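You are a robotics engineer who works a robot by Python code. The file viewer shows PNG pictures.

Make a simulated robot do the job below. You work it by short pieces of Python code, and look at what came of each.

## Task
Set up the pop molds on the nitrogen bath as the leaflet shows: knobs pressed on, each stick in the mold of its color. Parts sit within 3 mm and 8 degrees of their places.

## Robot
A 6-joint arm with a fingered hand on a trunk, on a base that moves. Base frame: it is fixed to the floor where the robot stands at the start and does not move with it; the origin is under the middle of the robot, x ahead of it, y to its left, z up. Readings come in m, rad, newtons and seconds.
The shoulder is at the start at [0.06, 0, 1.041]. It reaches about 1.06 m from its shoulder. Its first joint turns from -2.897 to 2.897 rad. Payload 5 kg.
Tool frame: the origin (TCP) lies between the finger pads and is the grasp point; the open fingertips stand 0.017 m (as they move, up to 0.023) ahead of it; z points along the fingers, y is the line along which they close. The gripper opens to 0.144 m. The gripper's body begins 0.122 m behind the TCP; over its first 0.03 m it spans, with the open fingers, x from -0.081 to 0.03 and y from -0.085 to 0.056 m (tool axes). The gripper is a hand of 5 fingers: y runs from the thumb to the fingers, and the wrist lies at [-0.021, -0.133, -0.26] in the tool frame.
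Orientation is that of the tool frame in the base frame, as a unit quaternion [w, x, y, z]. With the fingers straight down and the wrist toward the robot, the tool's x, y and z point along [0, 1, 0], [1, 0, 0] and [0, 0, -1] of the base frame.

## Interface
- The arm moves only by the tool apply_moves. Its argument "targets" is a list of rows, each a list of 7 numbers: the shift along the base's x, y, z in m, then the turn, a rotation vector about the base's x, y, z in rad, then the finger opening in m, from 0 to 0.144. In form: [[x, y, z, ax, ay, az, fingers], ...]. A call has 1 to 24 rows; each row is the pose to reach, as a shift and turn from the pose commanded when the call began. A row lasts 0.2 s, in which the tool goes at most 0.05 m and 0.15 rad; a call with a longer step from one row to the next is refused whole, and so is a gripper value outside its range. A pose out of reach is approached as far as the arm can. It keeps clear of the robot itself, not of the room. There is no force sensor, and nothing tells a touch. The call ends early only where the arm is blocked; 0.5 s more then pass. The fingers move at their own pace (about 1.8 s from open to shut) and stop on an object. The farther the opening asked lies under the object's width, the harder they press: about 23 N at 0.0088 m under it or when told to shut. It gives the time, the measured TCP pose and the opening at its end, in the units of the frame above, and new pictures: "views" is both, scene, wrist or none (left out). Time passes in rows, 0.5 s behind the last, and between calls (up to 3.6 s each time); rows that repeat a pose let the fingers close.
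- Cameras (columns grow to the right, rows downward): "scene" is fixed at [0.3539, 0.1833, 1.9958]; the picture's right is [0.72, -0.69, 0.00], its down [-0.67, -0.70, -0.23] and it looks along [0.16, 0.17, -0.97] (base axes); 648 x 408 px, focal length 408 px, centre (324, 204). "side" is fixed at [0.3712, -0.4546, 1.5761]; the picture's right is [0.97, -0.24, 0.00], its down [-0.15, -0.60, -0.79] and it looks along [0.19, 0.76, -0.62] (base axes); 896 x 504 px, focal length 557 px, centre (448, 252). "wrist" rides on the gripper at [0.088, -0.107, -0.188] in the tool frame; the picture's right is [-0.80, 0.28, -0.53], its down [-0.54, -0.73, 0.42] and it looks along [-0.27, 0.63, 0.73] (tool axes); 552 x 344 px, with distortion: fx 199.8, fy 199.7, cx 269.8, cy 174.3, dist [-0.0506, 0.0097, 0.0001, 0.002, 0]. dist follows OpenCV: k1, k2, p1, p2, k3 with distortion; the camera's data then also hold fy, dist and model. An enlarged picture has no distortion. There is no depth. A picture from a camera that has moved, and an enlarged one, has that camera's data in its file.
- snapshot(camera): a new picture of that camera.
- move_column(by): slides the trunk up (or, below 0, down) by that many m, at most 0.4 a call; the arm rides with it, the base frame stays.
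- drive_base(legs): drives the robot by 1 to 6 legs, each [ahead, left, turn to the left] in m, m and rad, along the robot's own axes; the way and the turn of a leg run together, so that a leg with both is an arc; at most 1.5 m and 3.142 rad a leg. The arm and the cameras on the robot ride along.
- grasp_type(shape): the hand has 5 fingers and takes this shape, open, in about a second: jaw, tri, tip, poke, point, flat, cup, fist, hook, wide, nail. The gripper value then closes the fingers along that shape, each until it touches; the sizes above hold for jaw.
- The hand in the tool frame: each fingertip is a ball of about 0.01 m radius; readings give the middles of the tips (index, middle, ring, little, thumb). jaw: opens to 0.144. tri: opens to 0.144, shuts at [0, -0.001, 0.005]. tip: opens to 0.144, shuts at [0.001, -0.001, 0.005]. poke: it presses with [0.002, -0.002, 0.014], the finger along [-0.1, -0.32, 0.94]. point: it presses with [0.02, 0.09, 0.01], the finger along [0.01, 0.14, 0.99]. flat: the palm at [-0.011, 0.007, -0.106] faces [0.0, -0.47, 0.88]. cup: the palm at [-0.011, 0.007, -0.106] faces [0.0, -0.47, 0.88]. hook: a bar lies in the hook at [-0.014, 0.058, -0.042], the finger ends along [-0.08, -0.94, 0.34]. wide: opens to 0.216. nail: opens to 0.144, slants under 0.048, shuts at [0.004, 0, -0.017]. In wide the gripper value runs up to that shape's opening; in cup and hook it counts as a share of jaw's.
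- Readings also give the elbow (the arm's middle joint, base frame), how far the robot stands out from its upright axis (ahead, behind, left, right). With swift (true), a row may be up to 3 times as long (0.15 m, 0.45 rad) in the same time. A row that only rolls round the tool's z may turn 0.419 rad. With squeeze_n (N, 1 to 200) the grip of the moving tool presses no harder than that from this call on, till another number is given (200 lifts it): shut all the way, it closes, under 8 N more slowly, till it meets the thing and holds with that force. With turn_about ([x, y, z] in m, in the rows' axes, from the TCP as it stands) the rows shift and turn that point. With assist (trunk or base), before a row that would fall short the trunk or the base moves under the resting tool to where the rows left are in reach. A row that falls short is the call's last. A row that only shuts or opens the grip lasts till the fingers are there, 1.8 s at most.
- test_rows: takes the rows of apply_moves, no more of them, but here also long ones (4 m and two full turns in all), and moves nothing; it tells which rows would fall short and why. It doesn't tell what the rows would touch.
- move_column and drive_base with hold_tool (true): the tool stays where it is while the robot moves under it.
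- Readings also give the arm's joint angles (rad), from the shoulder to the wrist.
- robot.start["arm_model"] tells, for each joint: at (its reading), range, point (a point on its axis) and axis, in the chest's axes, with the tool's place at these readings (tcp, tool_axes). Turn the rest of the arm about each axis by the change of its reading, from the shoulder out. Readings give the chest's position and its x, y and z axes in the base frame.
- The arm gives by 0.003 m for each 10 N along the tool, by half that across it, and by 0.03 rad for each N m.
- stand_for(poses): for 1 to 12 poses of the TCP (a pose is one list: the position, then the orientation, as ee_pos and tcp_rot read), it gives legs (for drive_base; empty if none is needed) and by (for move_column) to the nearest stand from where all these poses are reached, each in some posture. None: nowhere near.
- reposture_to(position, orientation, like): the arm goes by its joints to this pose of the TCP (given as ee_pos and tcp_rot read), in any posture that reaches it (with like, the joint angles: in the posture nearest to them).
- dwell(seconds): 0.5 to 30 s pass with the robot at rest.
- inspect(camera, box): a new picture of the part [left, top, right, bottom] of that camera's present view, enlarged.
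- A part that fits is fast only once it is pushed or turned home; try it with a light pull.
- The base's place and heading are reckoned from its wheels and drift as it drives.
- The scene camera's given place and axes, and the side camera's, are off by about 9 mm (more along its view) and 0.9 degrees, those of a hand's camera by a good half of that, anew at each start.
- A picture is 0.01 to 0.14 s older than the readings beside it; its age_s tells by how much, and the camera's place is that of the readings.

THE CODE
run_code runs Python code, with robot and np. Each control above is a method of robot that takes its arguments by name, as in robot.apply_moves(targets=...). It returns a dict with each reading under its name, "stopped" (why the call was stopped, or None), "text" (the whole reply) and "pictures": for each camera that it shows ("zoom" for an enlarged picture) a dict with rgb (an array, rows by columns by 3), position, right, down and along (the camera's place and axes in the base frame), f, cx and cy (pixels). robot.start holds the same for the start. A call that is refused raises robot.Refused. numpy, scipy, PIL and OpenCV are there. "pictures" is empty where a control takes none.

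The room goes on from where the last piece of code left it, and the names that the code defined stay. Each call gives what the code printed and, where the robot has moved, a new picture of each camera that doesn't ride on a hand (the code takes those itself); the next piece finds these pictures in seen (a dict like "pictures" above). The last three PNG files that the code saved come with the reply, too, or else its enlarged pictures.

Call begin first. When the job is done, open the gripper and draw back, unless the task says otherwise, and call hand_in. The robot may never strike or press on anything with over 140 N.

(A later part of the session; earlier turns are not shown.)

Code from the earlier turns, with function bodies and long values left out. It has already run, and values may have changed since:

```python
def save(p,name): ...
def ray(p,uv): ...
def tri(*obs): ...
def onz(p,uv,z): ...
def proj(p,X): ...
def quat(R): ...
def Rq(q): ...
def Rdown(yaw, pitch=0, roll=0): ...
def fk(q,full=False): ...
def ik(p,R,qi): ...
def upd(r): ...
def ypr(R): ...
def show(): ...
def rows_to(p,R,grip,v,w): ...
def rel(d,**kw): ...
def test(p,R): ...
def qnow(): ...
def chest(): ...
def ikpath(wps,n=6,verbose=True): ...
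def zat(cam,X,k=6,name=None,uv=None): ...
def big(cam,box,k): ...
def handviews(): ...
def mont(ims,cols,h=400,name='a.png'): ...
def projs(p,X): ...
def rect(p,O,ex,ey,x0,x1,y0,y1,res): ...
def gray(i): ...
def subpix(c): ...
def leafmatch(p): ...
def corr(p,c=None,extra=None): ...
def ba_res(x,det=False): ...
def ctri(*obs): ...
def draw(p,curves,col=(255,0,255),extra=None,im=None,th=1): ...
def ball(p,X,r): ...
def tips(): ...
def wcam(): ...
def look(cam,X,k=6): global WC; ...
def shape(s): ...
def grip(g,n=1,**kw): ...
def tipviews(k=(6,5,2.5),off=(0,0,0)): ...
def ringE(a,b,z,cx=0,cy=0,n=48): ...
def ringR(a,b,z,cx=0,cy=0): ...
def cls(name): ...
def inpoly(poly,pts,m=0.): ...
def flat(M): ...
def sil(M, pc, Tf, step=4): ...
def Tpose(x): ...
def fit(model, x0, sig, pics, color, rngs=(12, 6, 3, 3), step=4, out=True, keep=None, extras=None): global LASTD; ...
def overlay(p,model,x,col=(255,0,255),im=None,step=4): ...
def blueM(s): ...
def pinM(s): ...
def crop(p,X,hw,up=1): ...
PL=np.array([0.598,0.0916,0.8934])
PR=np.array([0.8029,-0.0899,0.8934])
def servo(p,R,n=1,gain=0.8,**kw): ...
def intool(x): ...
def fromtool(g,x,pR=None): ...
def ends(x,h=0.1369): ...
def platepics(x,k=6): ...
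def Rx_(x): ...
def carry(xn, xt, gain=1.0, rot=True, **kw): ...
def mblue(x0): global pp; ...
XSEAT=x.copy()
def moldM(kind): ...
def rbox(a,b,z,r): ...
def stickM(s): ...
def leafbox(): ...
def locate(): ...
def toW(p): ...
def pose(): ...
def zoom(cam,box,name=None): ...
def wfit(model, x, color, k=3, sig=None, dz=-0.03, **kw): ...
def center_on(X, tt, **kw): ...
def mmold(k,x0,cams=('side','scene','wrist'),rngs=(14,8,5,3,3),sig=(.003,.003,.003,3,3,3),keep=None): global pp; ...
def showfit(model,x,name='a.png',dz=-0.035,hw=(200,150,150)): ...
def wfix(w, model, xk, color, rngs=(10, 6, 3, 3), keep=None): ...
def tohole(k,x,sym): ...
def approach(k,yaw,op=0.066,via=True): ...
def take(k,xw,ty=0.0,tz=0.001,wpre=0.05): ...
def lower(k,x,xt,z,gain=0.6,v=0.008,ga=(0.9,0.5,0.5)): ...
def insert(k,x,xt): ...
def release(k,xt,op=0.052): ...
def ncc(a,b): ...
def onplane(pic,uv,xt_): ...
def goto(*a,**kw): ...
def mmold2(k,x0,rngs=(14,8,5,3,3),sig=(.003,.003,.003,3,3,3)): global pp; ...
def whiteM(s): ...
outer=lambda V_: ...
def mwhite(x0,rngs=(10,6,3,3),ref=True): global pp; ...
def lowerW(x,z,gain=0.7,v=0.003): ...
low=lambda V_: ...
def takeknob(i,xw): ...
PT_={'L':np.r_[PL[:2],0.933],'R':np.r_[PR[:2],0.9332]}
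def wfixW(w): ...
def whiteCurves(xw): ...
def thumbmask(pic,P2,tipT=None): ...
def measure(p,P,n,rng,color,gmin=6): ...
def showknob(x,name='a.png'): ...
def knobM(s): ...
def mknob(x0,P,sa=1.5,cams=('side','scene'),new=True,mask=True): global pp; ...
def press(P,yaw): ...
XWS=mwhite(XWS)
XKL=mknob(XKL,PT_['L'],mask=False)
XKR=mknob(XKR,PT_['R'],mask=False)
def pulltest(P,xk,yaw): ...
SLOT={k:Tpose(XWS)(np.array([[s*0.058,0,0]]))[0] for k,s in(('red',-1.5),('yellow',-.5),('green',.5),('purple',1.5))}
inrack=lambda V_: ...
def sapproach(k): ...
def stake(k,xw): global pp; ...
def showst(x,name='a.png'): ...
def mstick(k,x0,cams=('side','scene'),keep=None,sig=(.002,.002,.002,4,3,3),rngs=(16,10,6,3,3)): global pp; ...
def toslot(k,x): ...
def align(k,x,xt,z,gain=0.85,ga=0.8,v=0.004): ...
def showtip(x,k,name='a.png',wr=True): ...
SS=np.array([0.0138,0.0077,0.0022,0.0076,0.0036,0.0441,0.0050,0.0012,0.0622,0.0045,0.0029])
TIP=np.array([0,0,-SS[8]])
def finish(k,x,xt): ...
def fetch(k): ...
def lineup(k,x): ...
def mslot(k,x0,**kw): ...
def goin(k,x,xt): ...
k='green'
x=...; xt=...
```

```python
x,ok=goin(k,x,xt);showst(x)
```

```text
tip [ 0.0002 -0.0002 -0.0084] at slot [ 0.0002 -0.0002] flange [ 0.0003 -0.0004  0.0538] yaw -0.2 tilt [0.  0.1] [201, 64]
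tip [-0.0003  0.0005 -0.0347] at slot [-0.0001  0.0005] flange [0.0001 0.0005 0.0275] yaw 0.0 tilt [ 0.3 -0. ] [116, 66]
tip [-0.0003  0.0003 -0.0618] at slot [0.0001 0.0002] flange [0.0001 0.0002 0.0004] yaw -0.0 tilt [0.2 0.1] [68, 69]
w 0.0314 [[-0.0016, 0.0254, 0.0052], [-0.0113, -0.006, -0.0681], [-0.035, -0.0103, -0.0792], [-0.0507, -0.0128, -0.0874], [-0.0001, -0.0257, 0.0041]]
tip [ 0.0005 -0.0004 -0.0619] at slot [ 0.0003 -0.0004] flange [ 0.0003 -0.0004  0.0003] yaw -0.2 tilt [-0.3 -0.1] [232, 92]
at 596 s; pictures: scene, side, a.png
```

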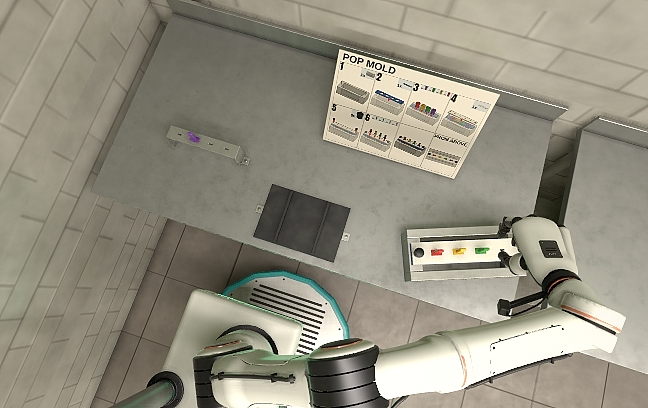

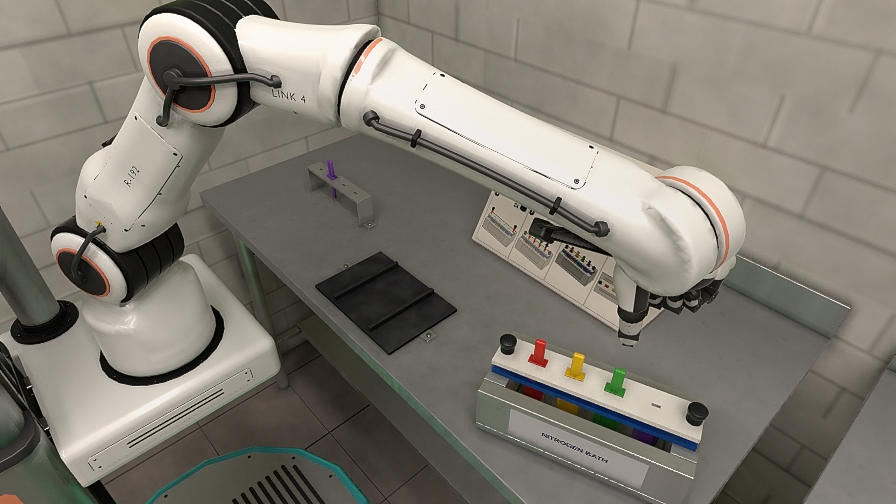

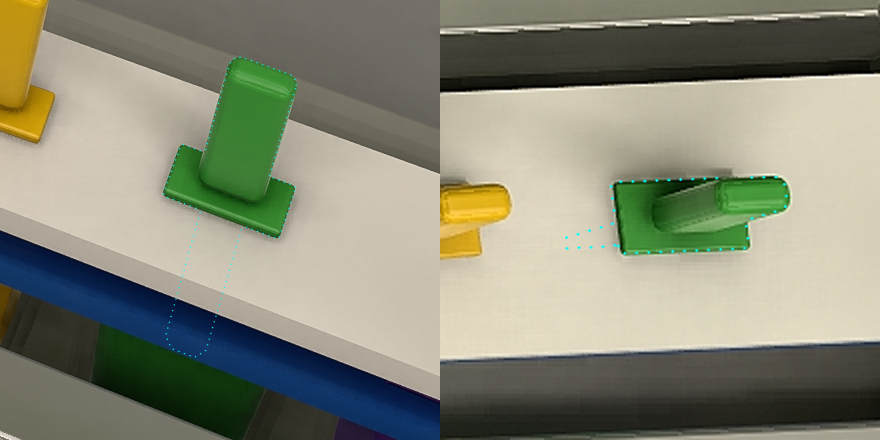

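```python
k='purple';c,C=chest()
q,e_=ik(C.T@(np.r_[SLOT[k][:2],1.082]-c),C.T@Rdown(49,3.5),qnow());print(q,e_)
assert e_<1e-4 and q[3]>0.55
x=fetch(k)
if x is not None and np.abs(x[4:6]).max()<6 and abs(intool(x)[0][2]-0.034)<0.005:
    showst(x,'c.png');x,xt,e=lineup(k,x)
```

```text
[ 1.0806  0.838   0.      0.8484  0.2078  1.6699 -2.051 ] 5.798417596235347e-12
t 606.2 p [0.3839 0.774  0.9362] ypr [28.17 -3.52 -0.31] w 0.0314 q [-0.74  0.42  0.    1.91 -1.26  0.6   1.5 ] chest [0.0444 0.1772 1.1358]
wrist shift [-0.0013  0.0012  0.0018] 106 [[-0.0016, 0.0254, 0.0052], [-0.0122, -0.0066, -0.0676], [-0.035, -0.0103, -0.0792], [-0.0507, -0.0128, -0.0874], [-0.0001, -0.0257, 0.0041]]
[-0.0008  0.0007 -0.0329]
t 608.6 p [0.3824 0.775  0.9032] ypr [28.16 -3.56 -0.15] w 0.0314 q [-0.74  0.48  0.    1.92 -1.36  0.57  1.64] chest [0.0444 0.1772 1.1358]
w 0.0174 [[0.0019, 0.0144, 0.0037], [-0.0122, -0.0055, -0.0699], [-0.0351, -0.0093, -0.0817], [-0.0519, -0.0108, -0.0895], [-0.0005, -0.0155, 0.0026]]
w 0.005 [[0.0021, 0.0112, 0.0045], [-0.0118, -0.0052, -0.078], [-0.0349, -0.0089, -0.0897], [-0.0515, -0.0096, -0.0966], [0.0003, -0.0127, 0.0039]]
in rack [ 0.0005  0.0008  0.0139  3.312   0.6186 -0.9369] [163, 11]
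[  0.3845   0.7756   0.9458 -56.7328   0.0077  -0.516 ] [0.0014 0.0001 0.0354] [256, 74, 148] [[0.0021, 0.0112, 0.0045], [-0.0124, -0.0043, -0.0829], [-0.0346, -0.0061, -0.0927], [-0.0523, -0.008, -0.0995], [0.0003, -0.0127, 0.0039]]
t 626.7 p [ 0.7621 -0.0601  1.0257] ypr [43.55 -4.05 -0.14] w 0.0049 q [ 1.09  0.8   0.    1.05  0.34  1.44 -2.01] chest [0.044  0.1742 1.1364]
tip [-0.0019 -0.0028  0.0083] at slot [-0.0019 -0.0028] flange [-0.0013 -0.0028  0.0705] yaw -2.5 tilt [ 0.5 -0.1] [275, 81]
tip [-0.0004  0.0008  0.0039] at slot [-0.0004  0.0008] flange [-0.0002  0.0004  0.0661] yaw -0.6 tilt [0.1 0.3] [279, 83]
tip [-0.0003  0.0001  0.0037] at slot [-0.0003  0.0001] flange [ 0.     -0.0002  0.0659] yaw -0.2 tilt [0.2 0.3] [268, 83]
tip [-0.0003 -0.0005  0.0034] at slot [-0.0003 -0.0005] flange [ 0.0001 -0.0003  0.0656] yaw 0.3 tilt [ 0.3 -0.2] [270, 84]
at 630 s; pictures: scene, side, c.png, a.png, b.png
```

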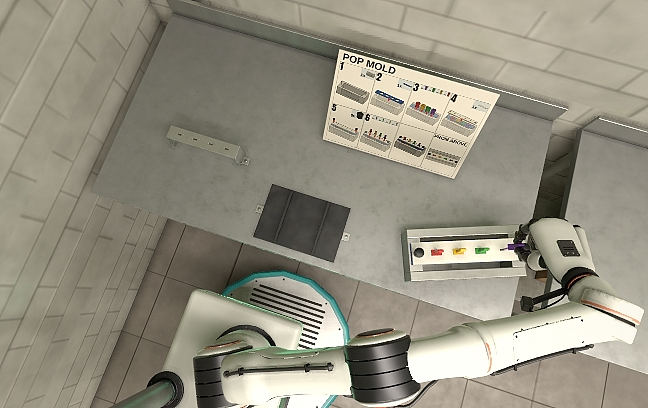

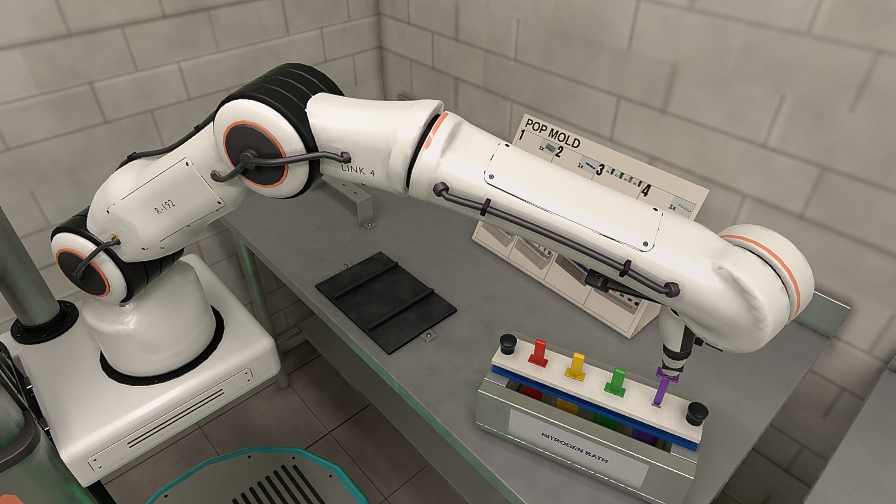

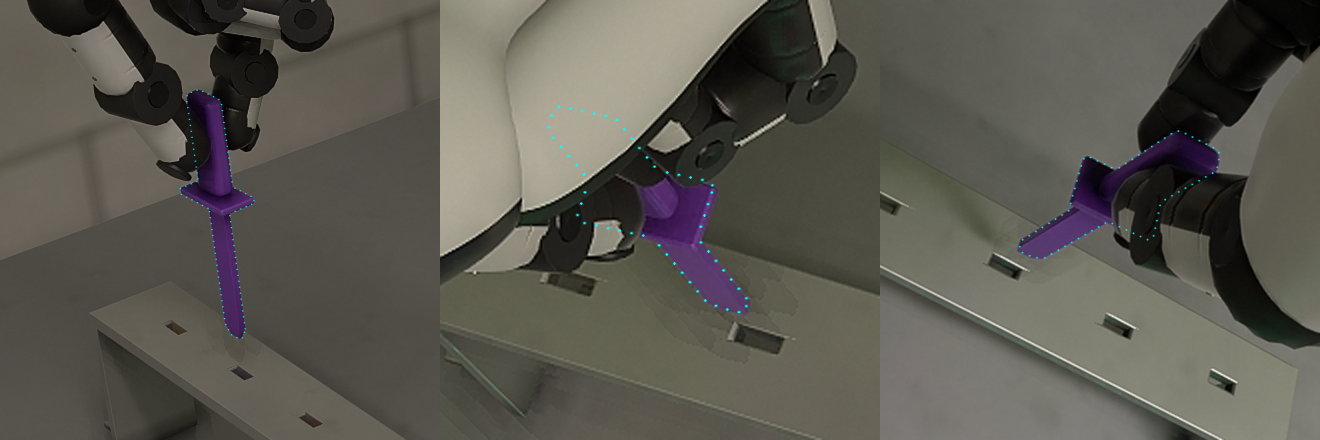

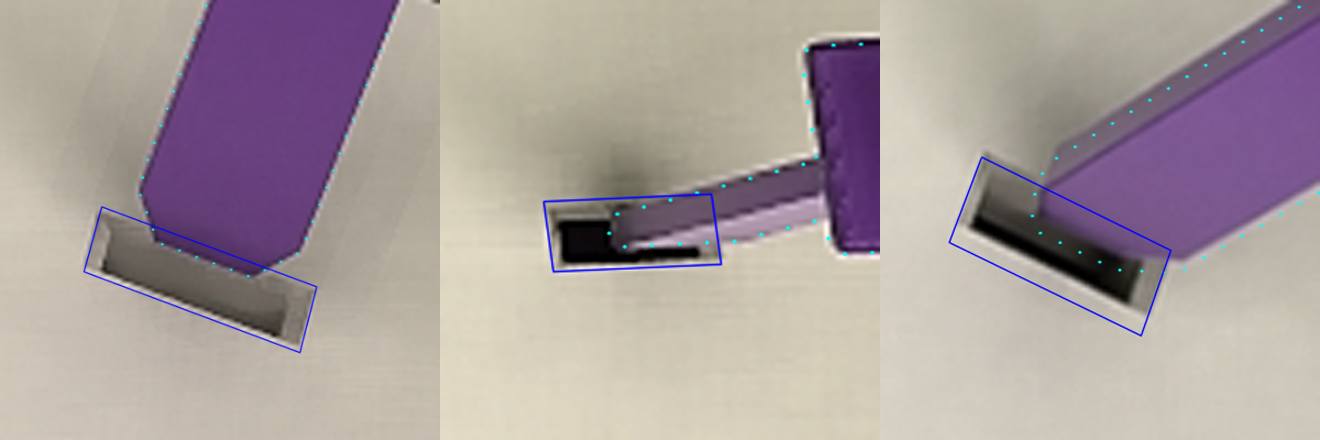

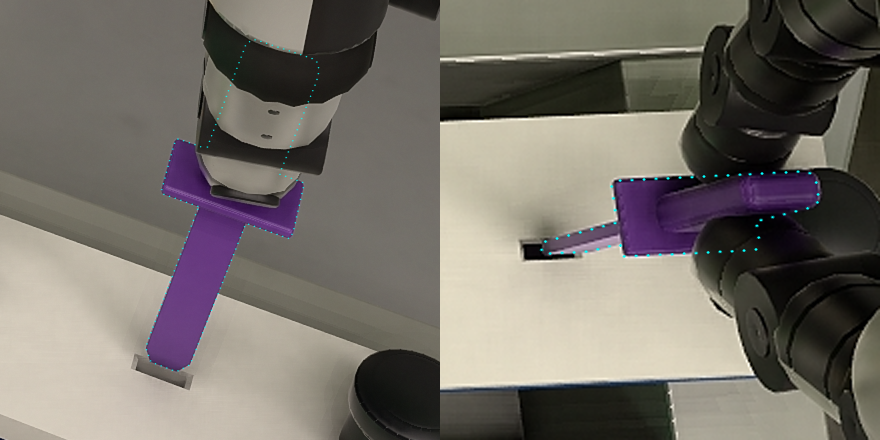

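```python
x,ok=goin(k,x,xt);showst(x)
```

```text
tip [-0.0007  0.0004 -0.0084] at slot [-0.0007  0.0004] flange [-0.0005  0.0003  0.0538] yaw 0.4 tilt [0.1 0. ] [212, 81]
tip [-0.0001 -0.0002 -0.0352] at slot [ 0.0002 -0.0002] flange [ 0.0003 -0.0001  0.027 ] yaw 0.4 tilt [ 0.3 -0.1] [125, 81]
tip [-0.0011  0.0006 -0.0612] at slot [0.0001 0.0005] flange [0.0001 0.0005 0.001 ] yaw 1.1 tilt [1. 0.] [88, 73]
w 0.0293 [[-0.0002, 0.0249, 0.0065], [-0.0118, -0.0044, -0.0681], [-0.0348, -0.0103, -0.0791], [-0.0521, -0.0111, -0.0888], [0.0001, -0.0263, 0.0034]]
tip [-0.0001  0.0003 -0.0617] at slot [0.0001 0.0003] flange [0.0001 0.0003 0.0005] yaw 1.2 tilt [ 0.  -0.1] [250, 100]
at 642 s; pictures: scene, side, a.png
```

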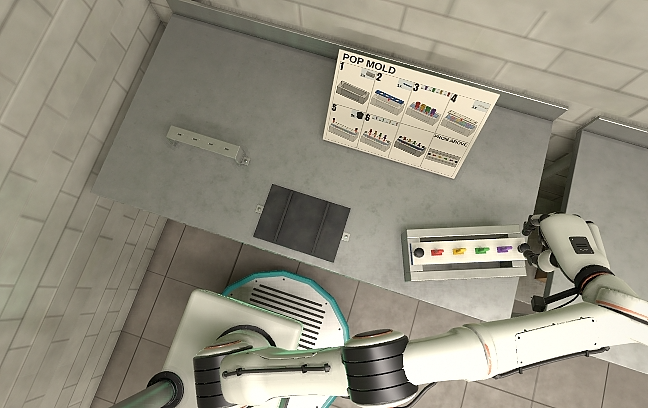

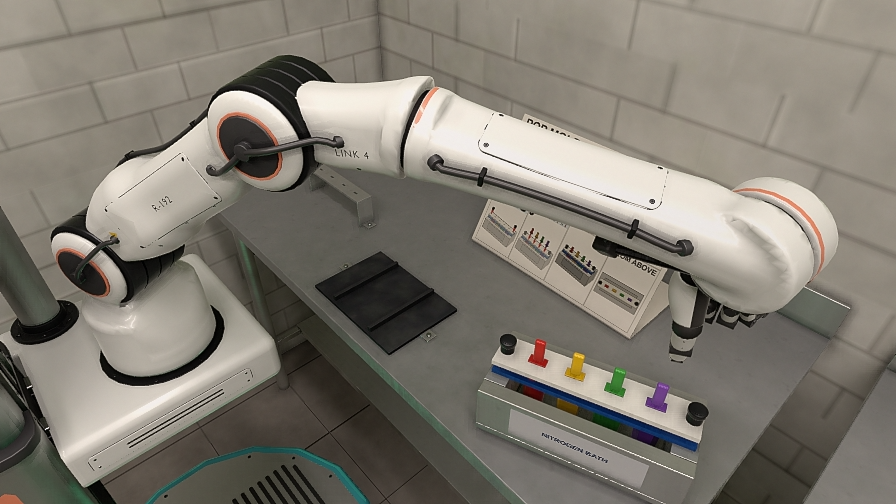

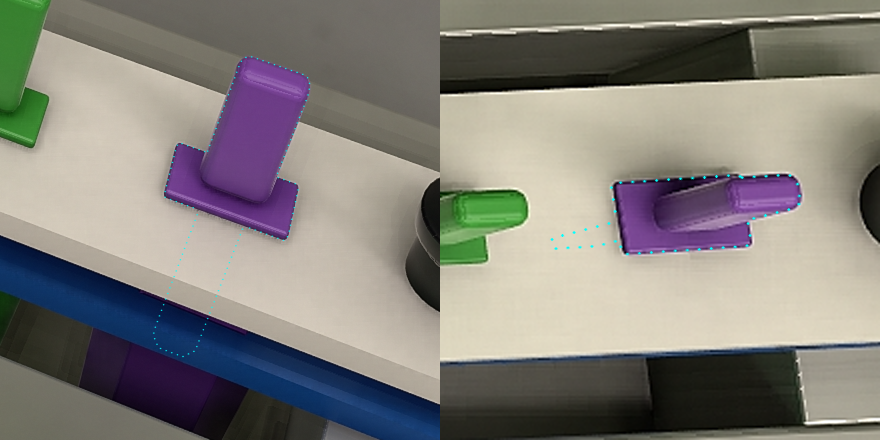

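```python
goto([0.62,0.1,1.1],Rdown(35),quiet=True);goto([0.46,0.5,1.14],Rdown(28),quiet=True,hold=2)
shape('jaw');grip(0.144,2,squeeze_n=200)
upd(robot.dwell(seconds=3));show()
XF=mwhite(XWS)
for k in ('red','yellow','green','purple'):
    print(k,end=' ');mslot(k,np.r_[SLOT[k],XWS[3],0,0,SS],rngs=(8,5,3,3))
for n,xk in (('L',XKL),('R',XKR)): mknob(xk,PT_[n],mask=False)
pp=platepics(XSEAT);xb_=fit(blueM,XSEAT,[.002]*3+[1,0,0]+[0]*12,pp,'blue',rngs=(5,3,3),keep=lambda V_:(V_[:,1]<-0.028)|(V_[:,0]<-0.149),out=False);print('blue',(ends(xb_)-[PL,PR]).ravel())
zoom('side',[465,320,725,500],'a.png');zoom('scene',[392,210,542,296],'b.png');zoom('side',[540,225,680,325],'c.png')
```

```text
jaw 0.1344 [[0.0083, 0.0802, 0.0043], [-0.0159, 0.0783, 0.006], [-0.0385, 0.0696, 0.0019], [-0.0614, 0.0657, -0.0193], [0.0007, -0.0817, 0.0031]]
w 0.1357 [[0.0078, 0.0807, 0.0037], [-0.0161, 0.0821, 0.0062], [-0.0388, 0.0821, 0.0005], [-0.0613, 0.0793, -0.0253], [-0.0005, -0.0825, 0.0029]]
t 653.1 p [0.4589 0.5    1.1399] ypr [28.   -0.31 -0.08] w 0.1357 q [-0.2  -0.32  0.    2.19 -0.4   0.74  0.14] chest [0.0423 0.176  1.1351]
err [-0.0005  0.0001  0.0277  0.      0.0006  0.0282] ang 0.15271973203470424 [-0.1121 -0.0495]
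red tip [ 0.0006 -0.0003 -0.0614] at slot [ 0.0003 -0.0003] flange [ 0.0003 -0.0003  0.0008] yaw 0.4 tilt [-0.3 -0.1] [233, 88]
yellow tip [-0.0004 -0.     -0.0614] at slot [-0.0005  0.0001] flange [-0.0005  0.0001  0.0008] yaw 1.8 tilt [-0.2 -0.1] [240, 102]
green tip [ 0.0005 -0.0002 -0.062 ] at slot [ 0.0003 -0.0002] flange [ 0.0003 -0.0002  0.0002] yaw -0.1 tilt [-0.3 -0.1] [195, 89]
purple tip [-0.0001  0.0004 -0.0618] at slot [0.     0.0004] flange [0.     0.0004 0.0004] yaw 1.2 tilt [ 0. -0.] [239, 105]
bottom err [-0.0003 -0.0004 -0.0114] top [-0.0002 -0.0001  0.0129] tilt [ 0.1857 -0.623 ] [187, 94]
bottom err [-0.0002 -0.0001 -0.0113] top [-0.0001  0.      0.0129] tilt [ 0.1262 -0.3145] [221, 108]
blue [ 0.     -0.0002  0.009   0.0003 -0.      0.0091]
at 658 s; pictures: scene, side, a.png, b.png, c.png
```

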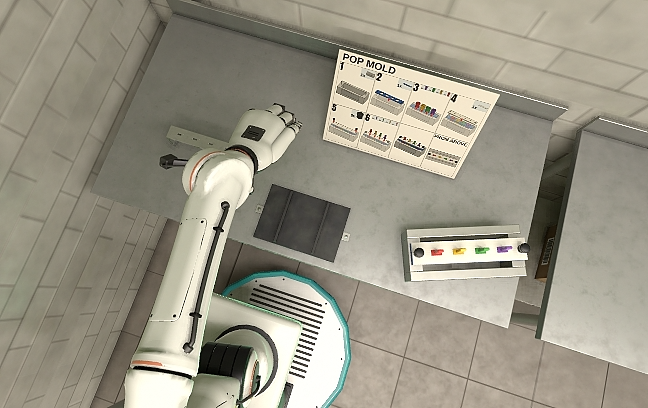

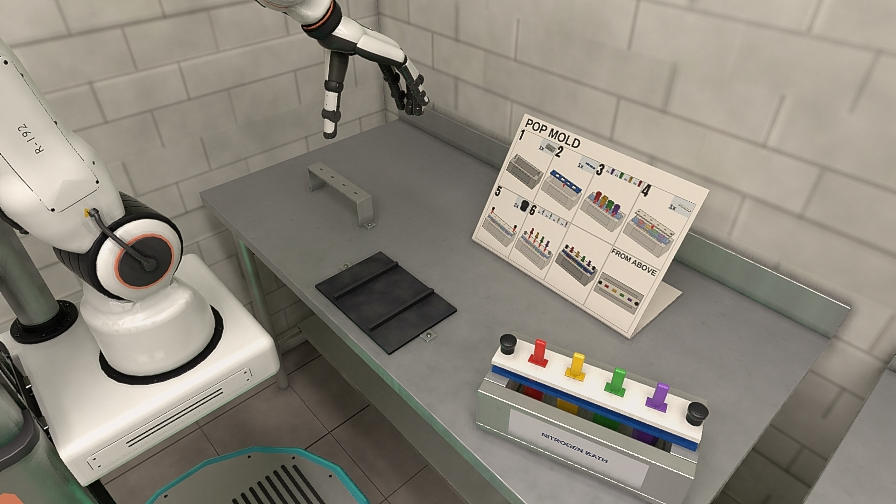

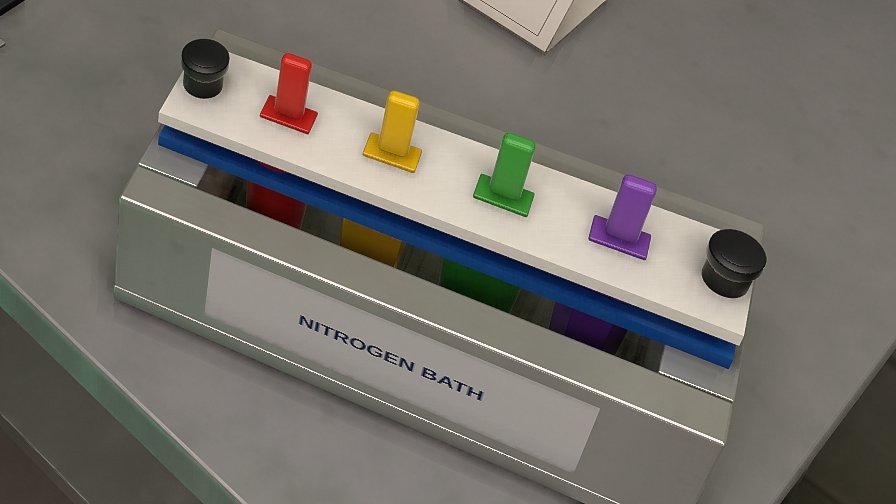

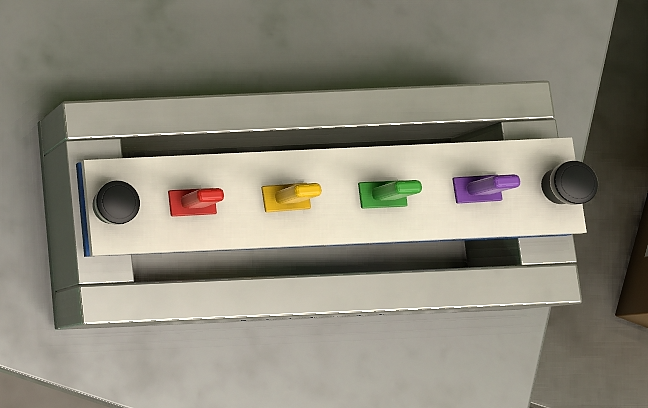

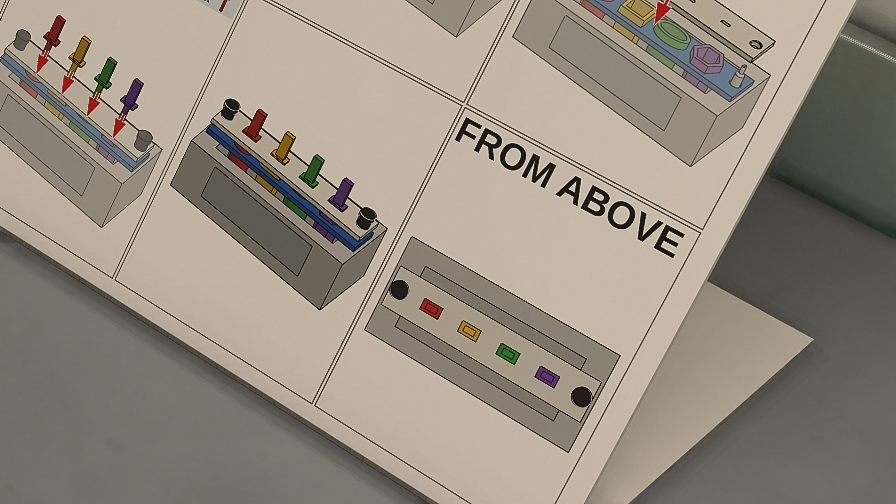

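Request:
hand_in()

```text
Handed in.
```

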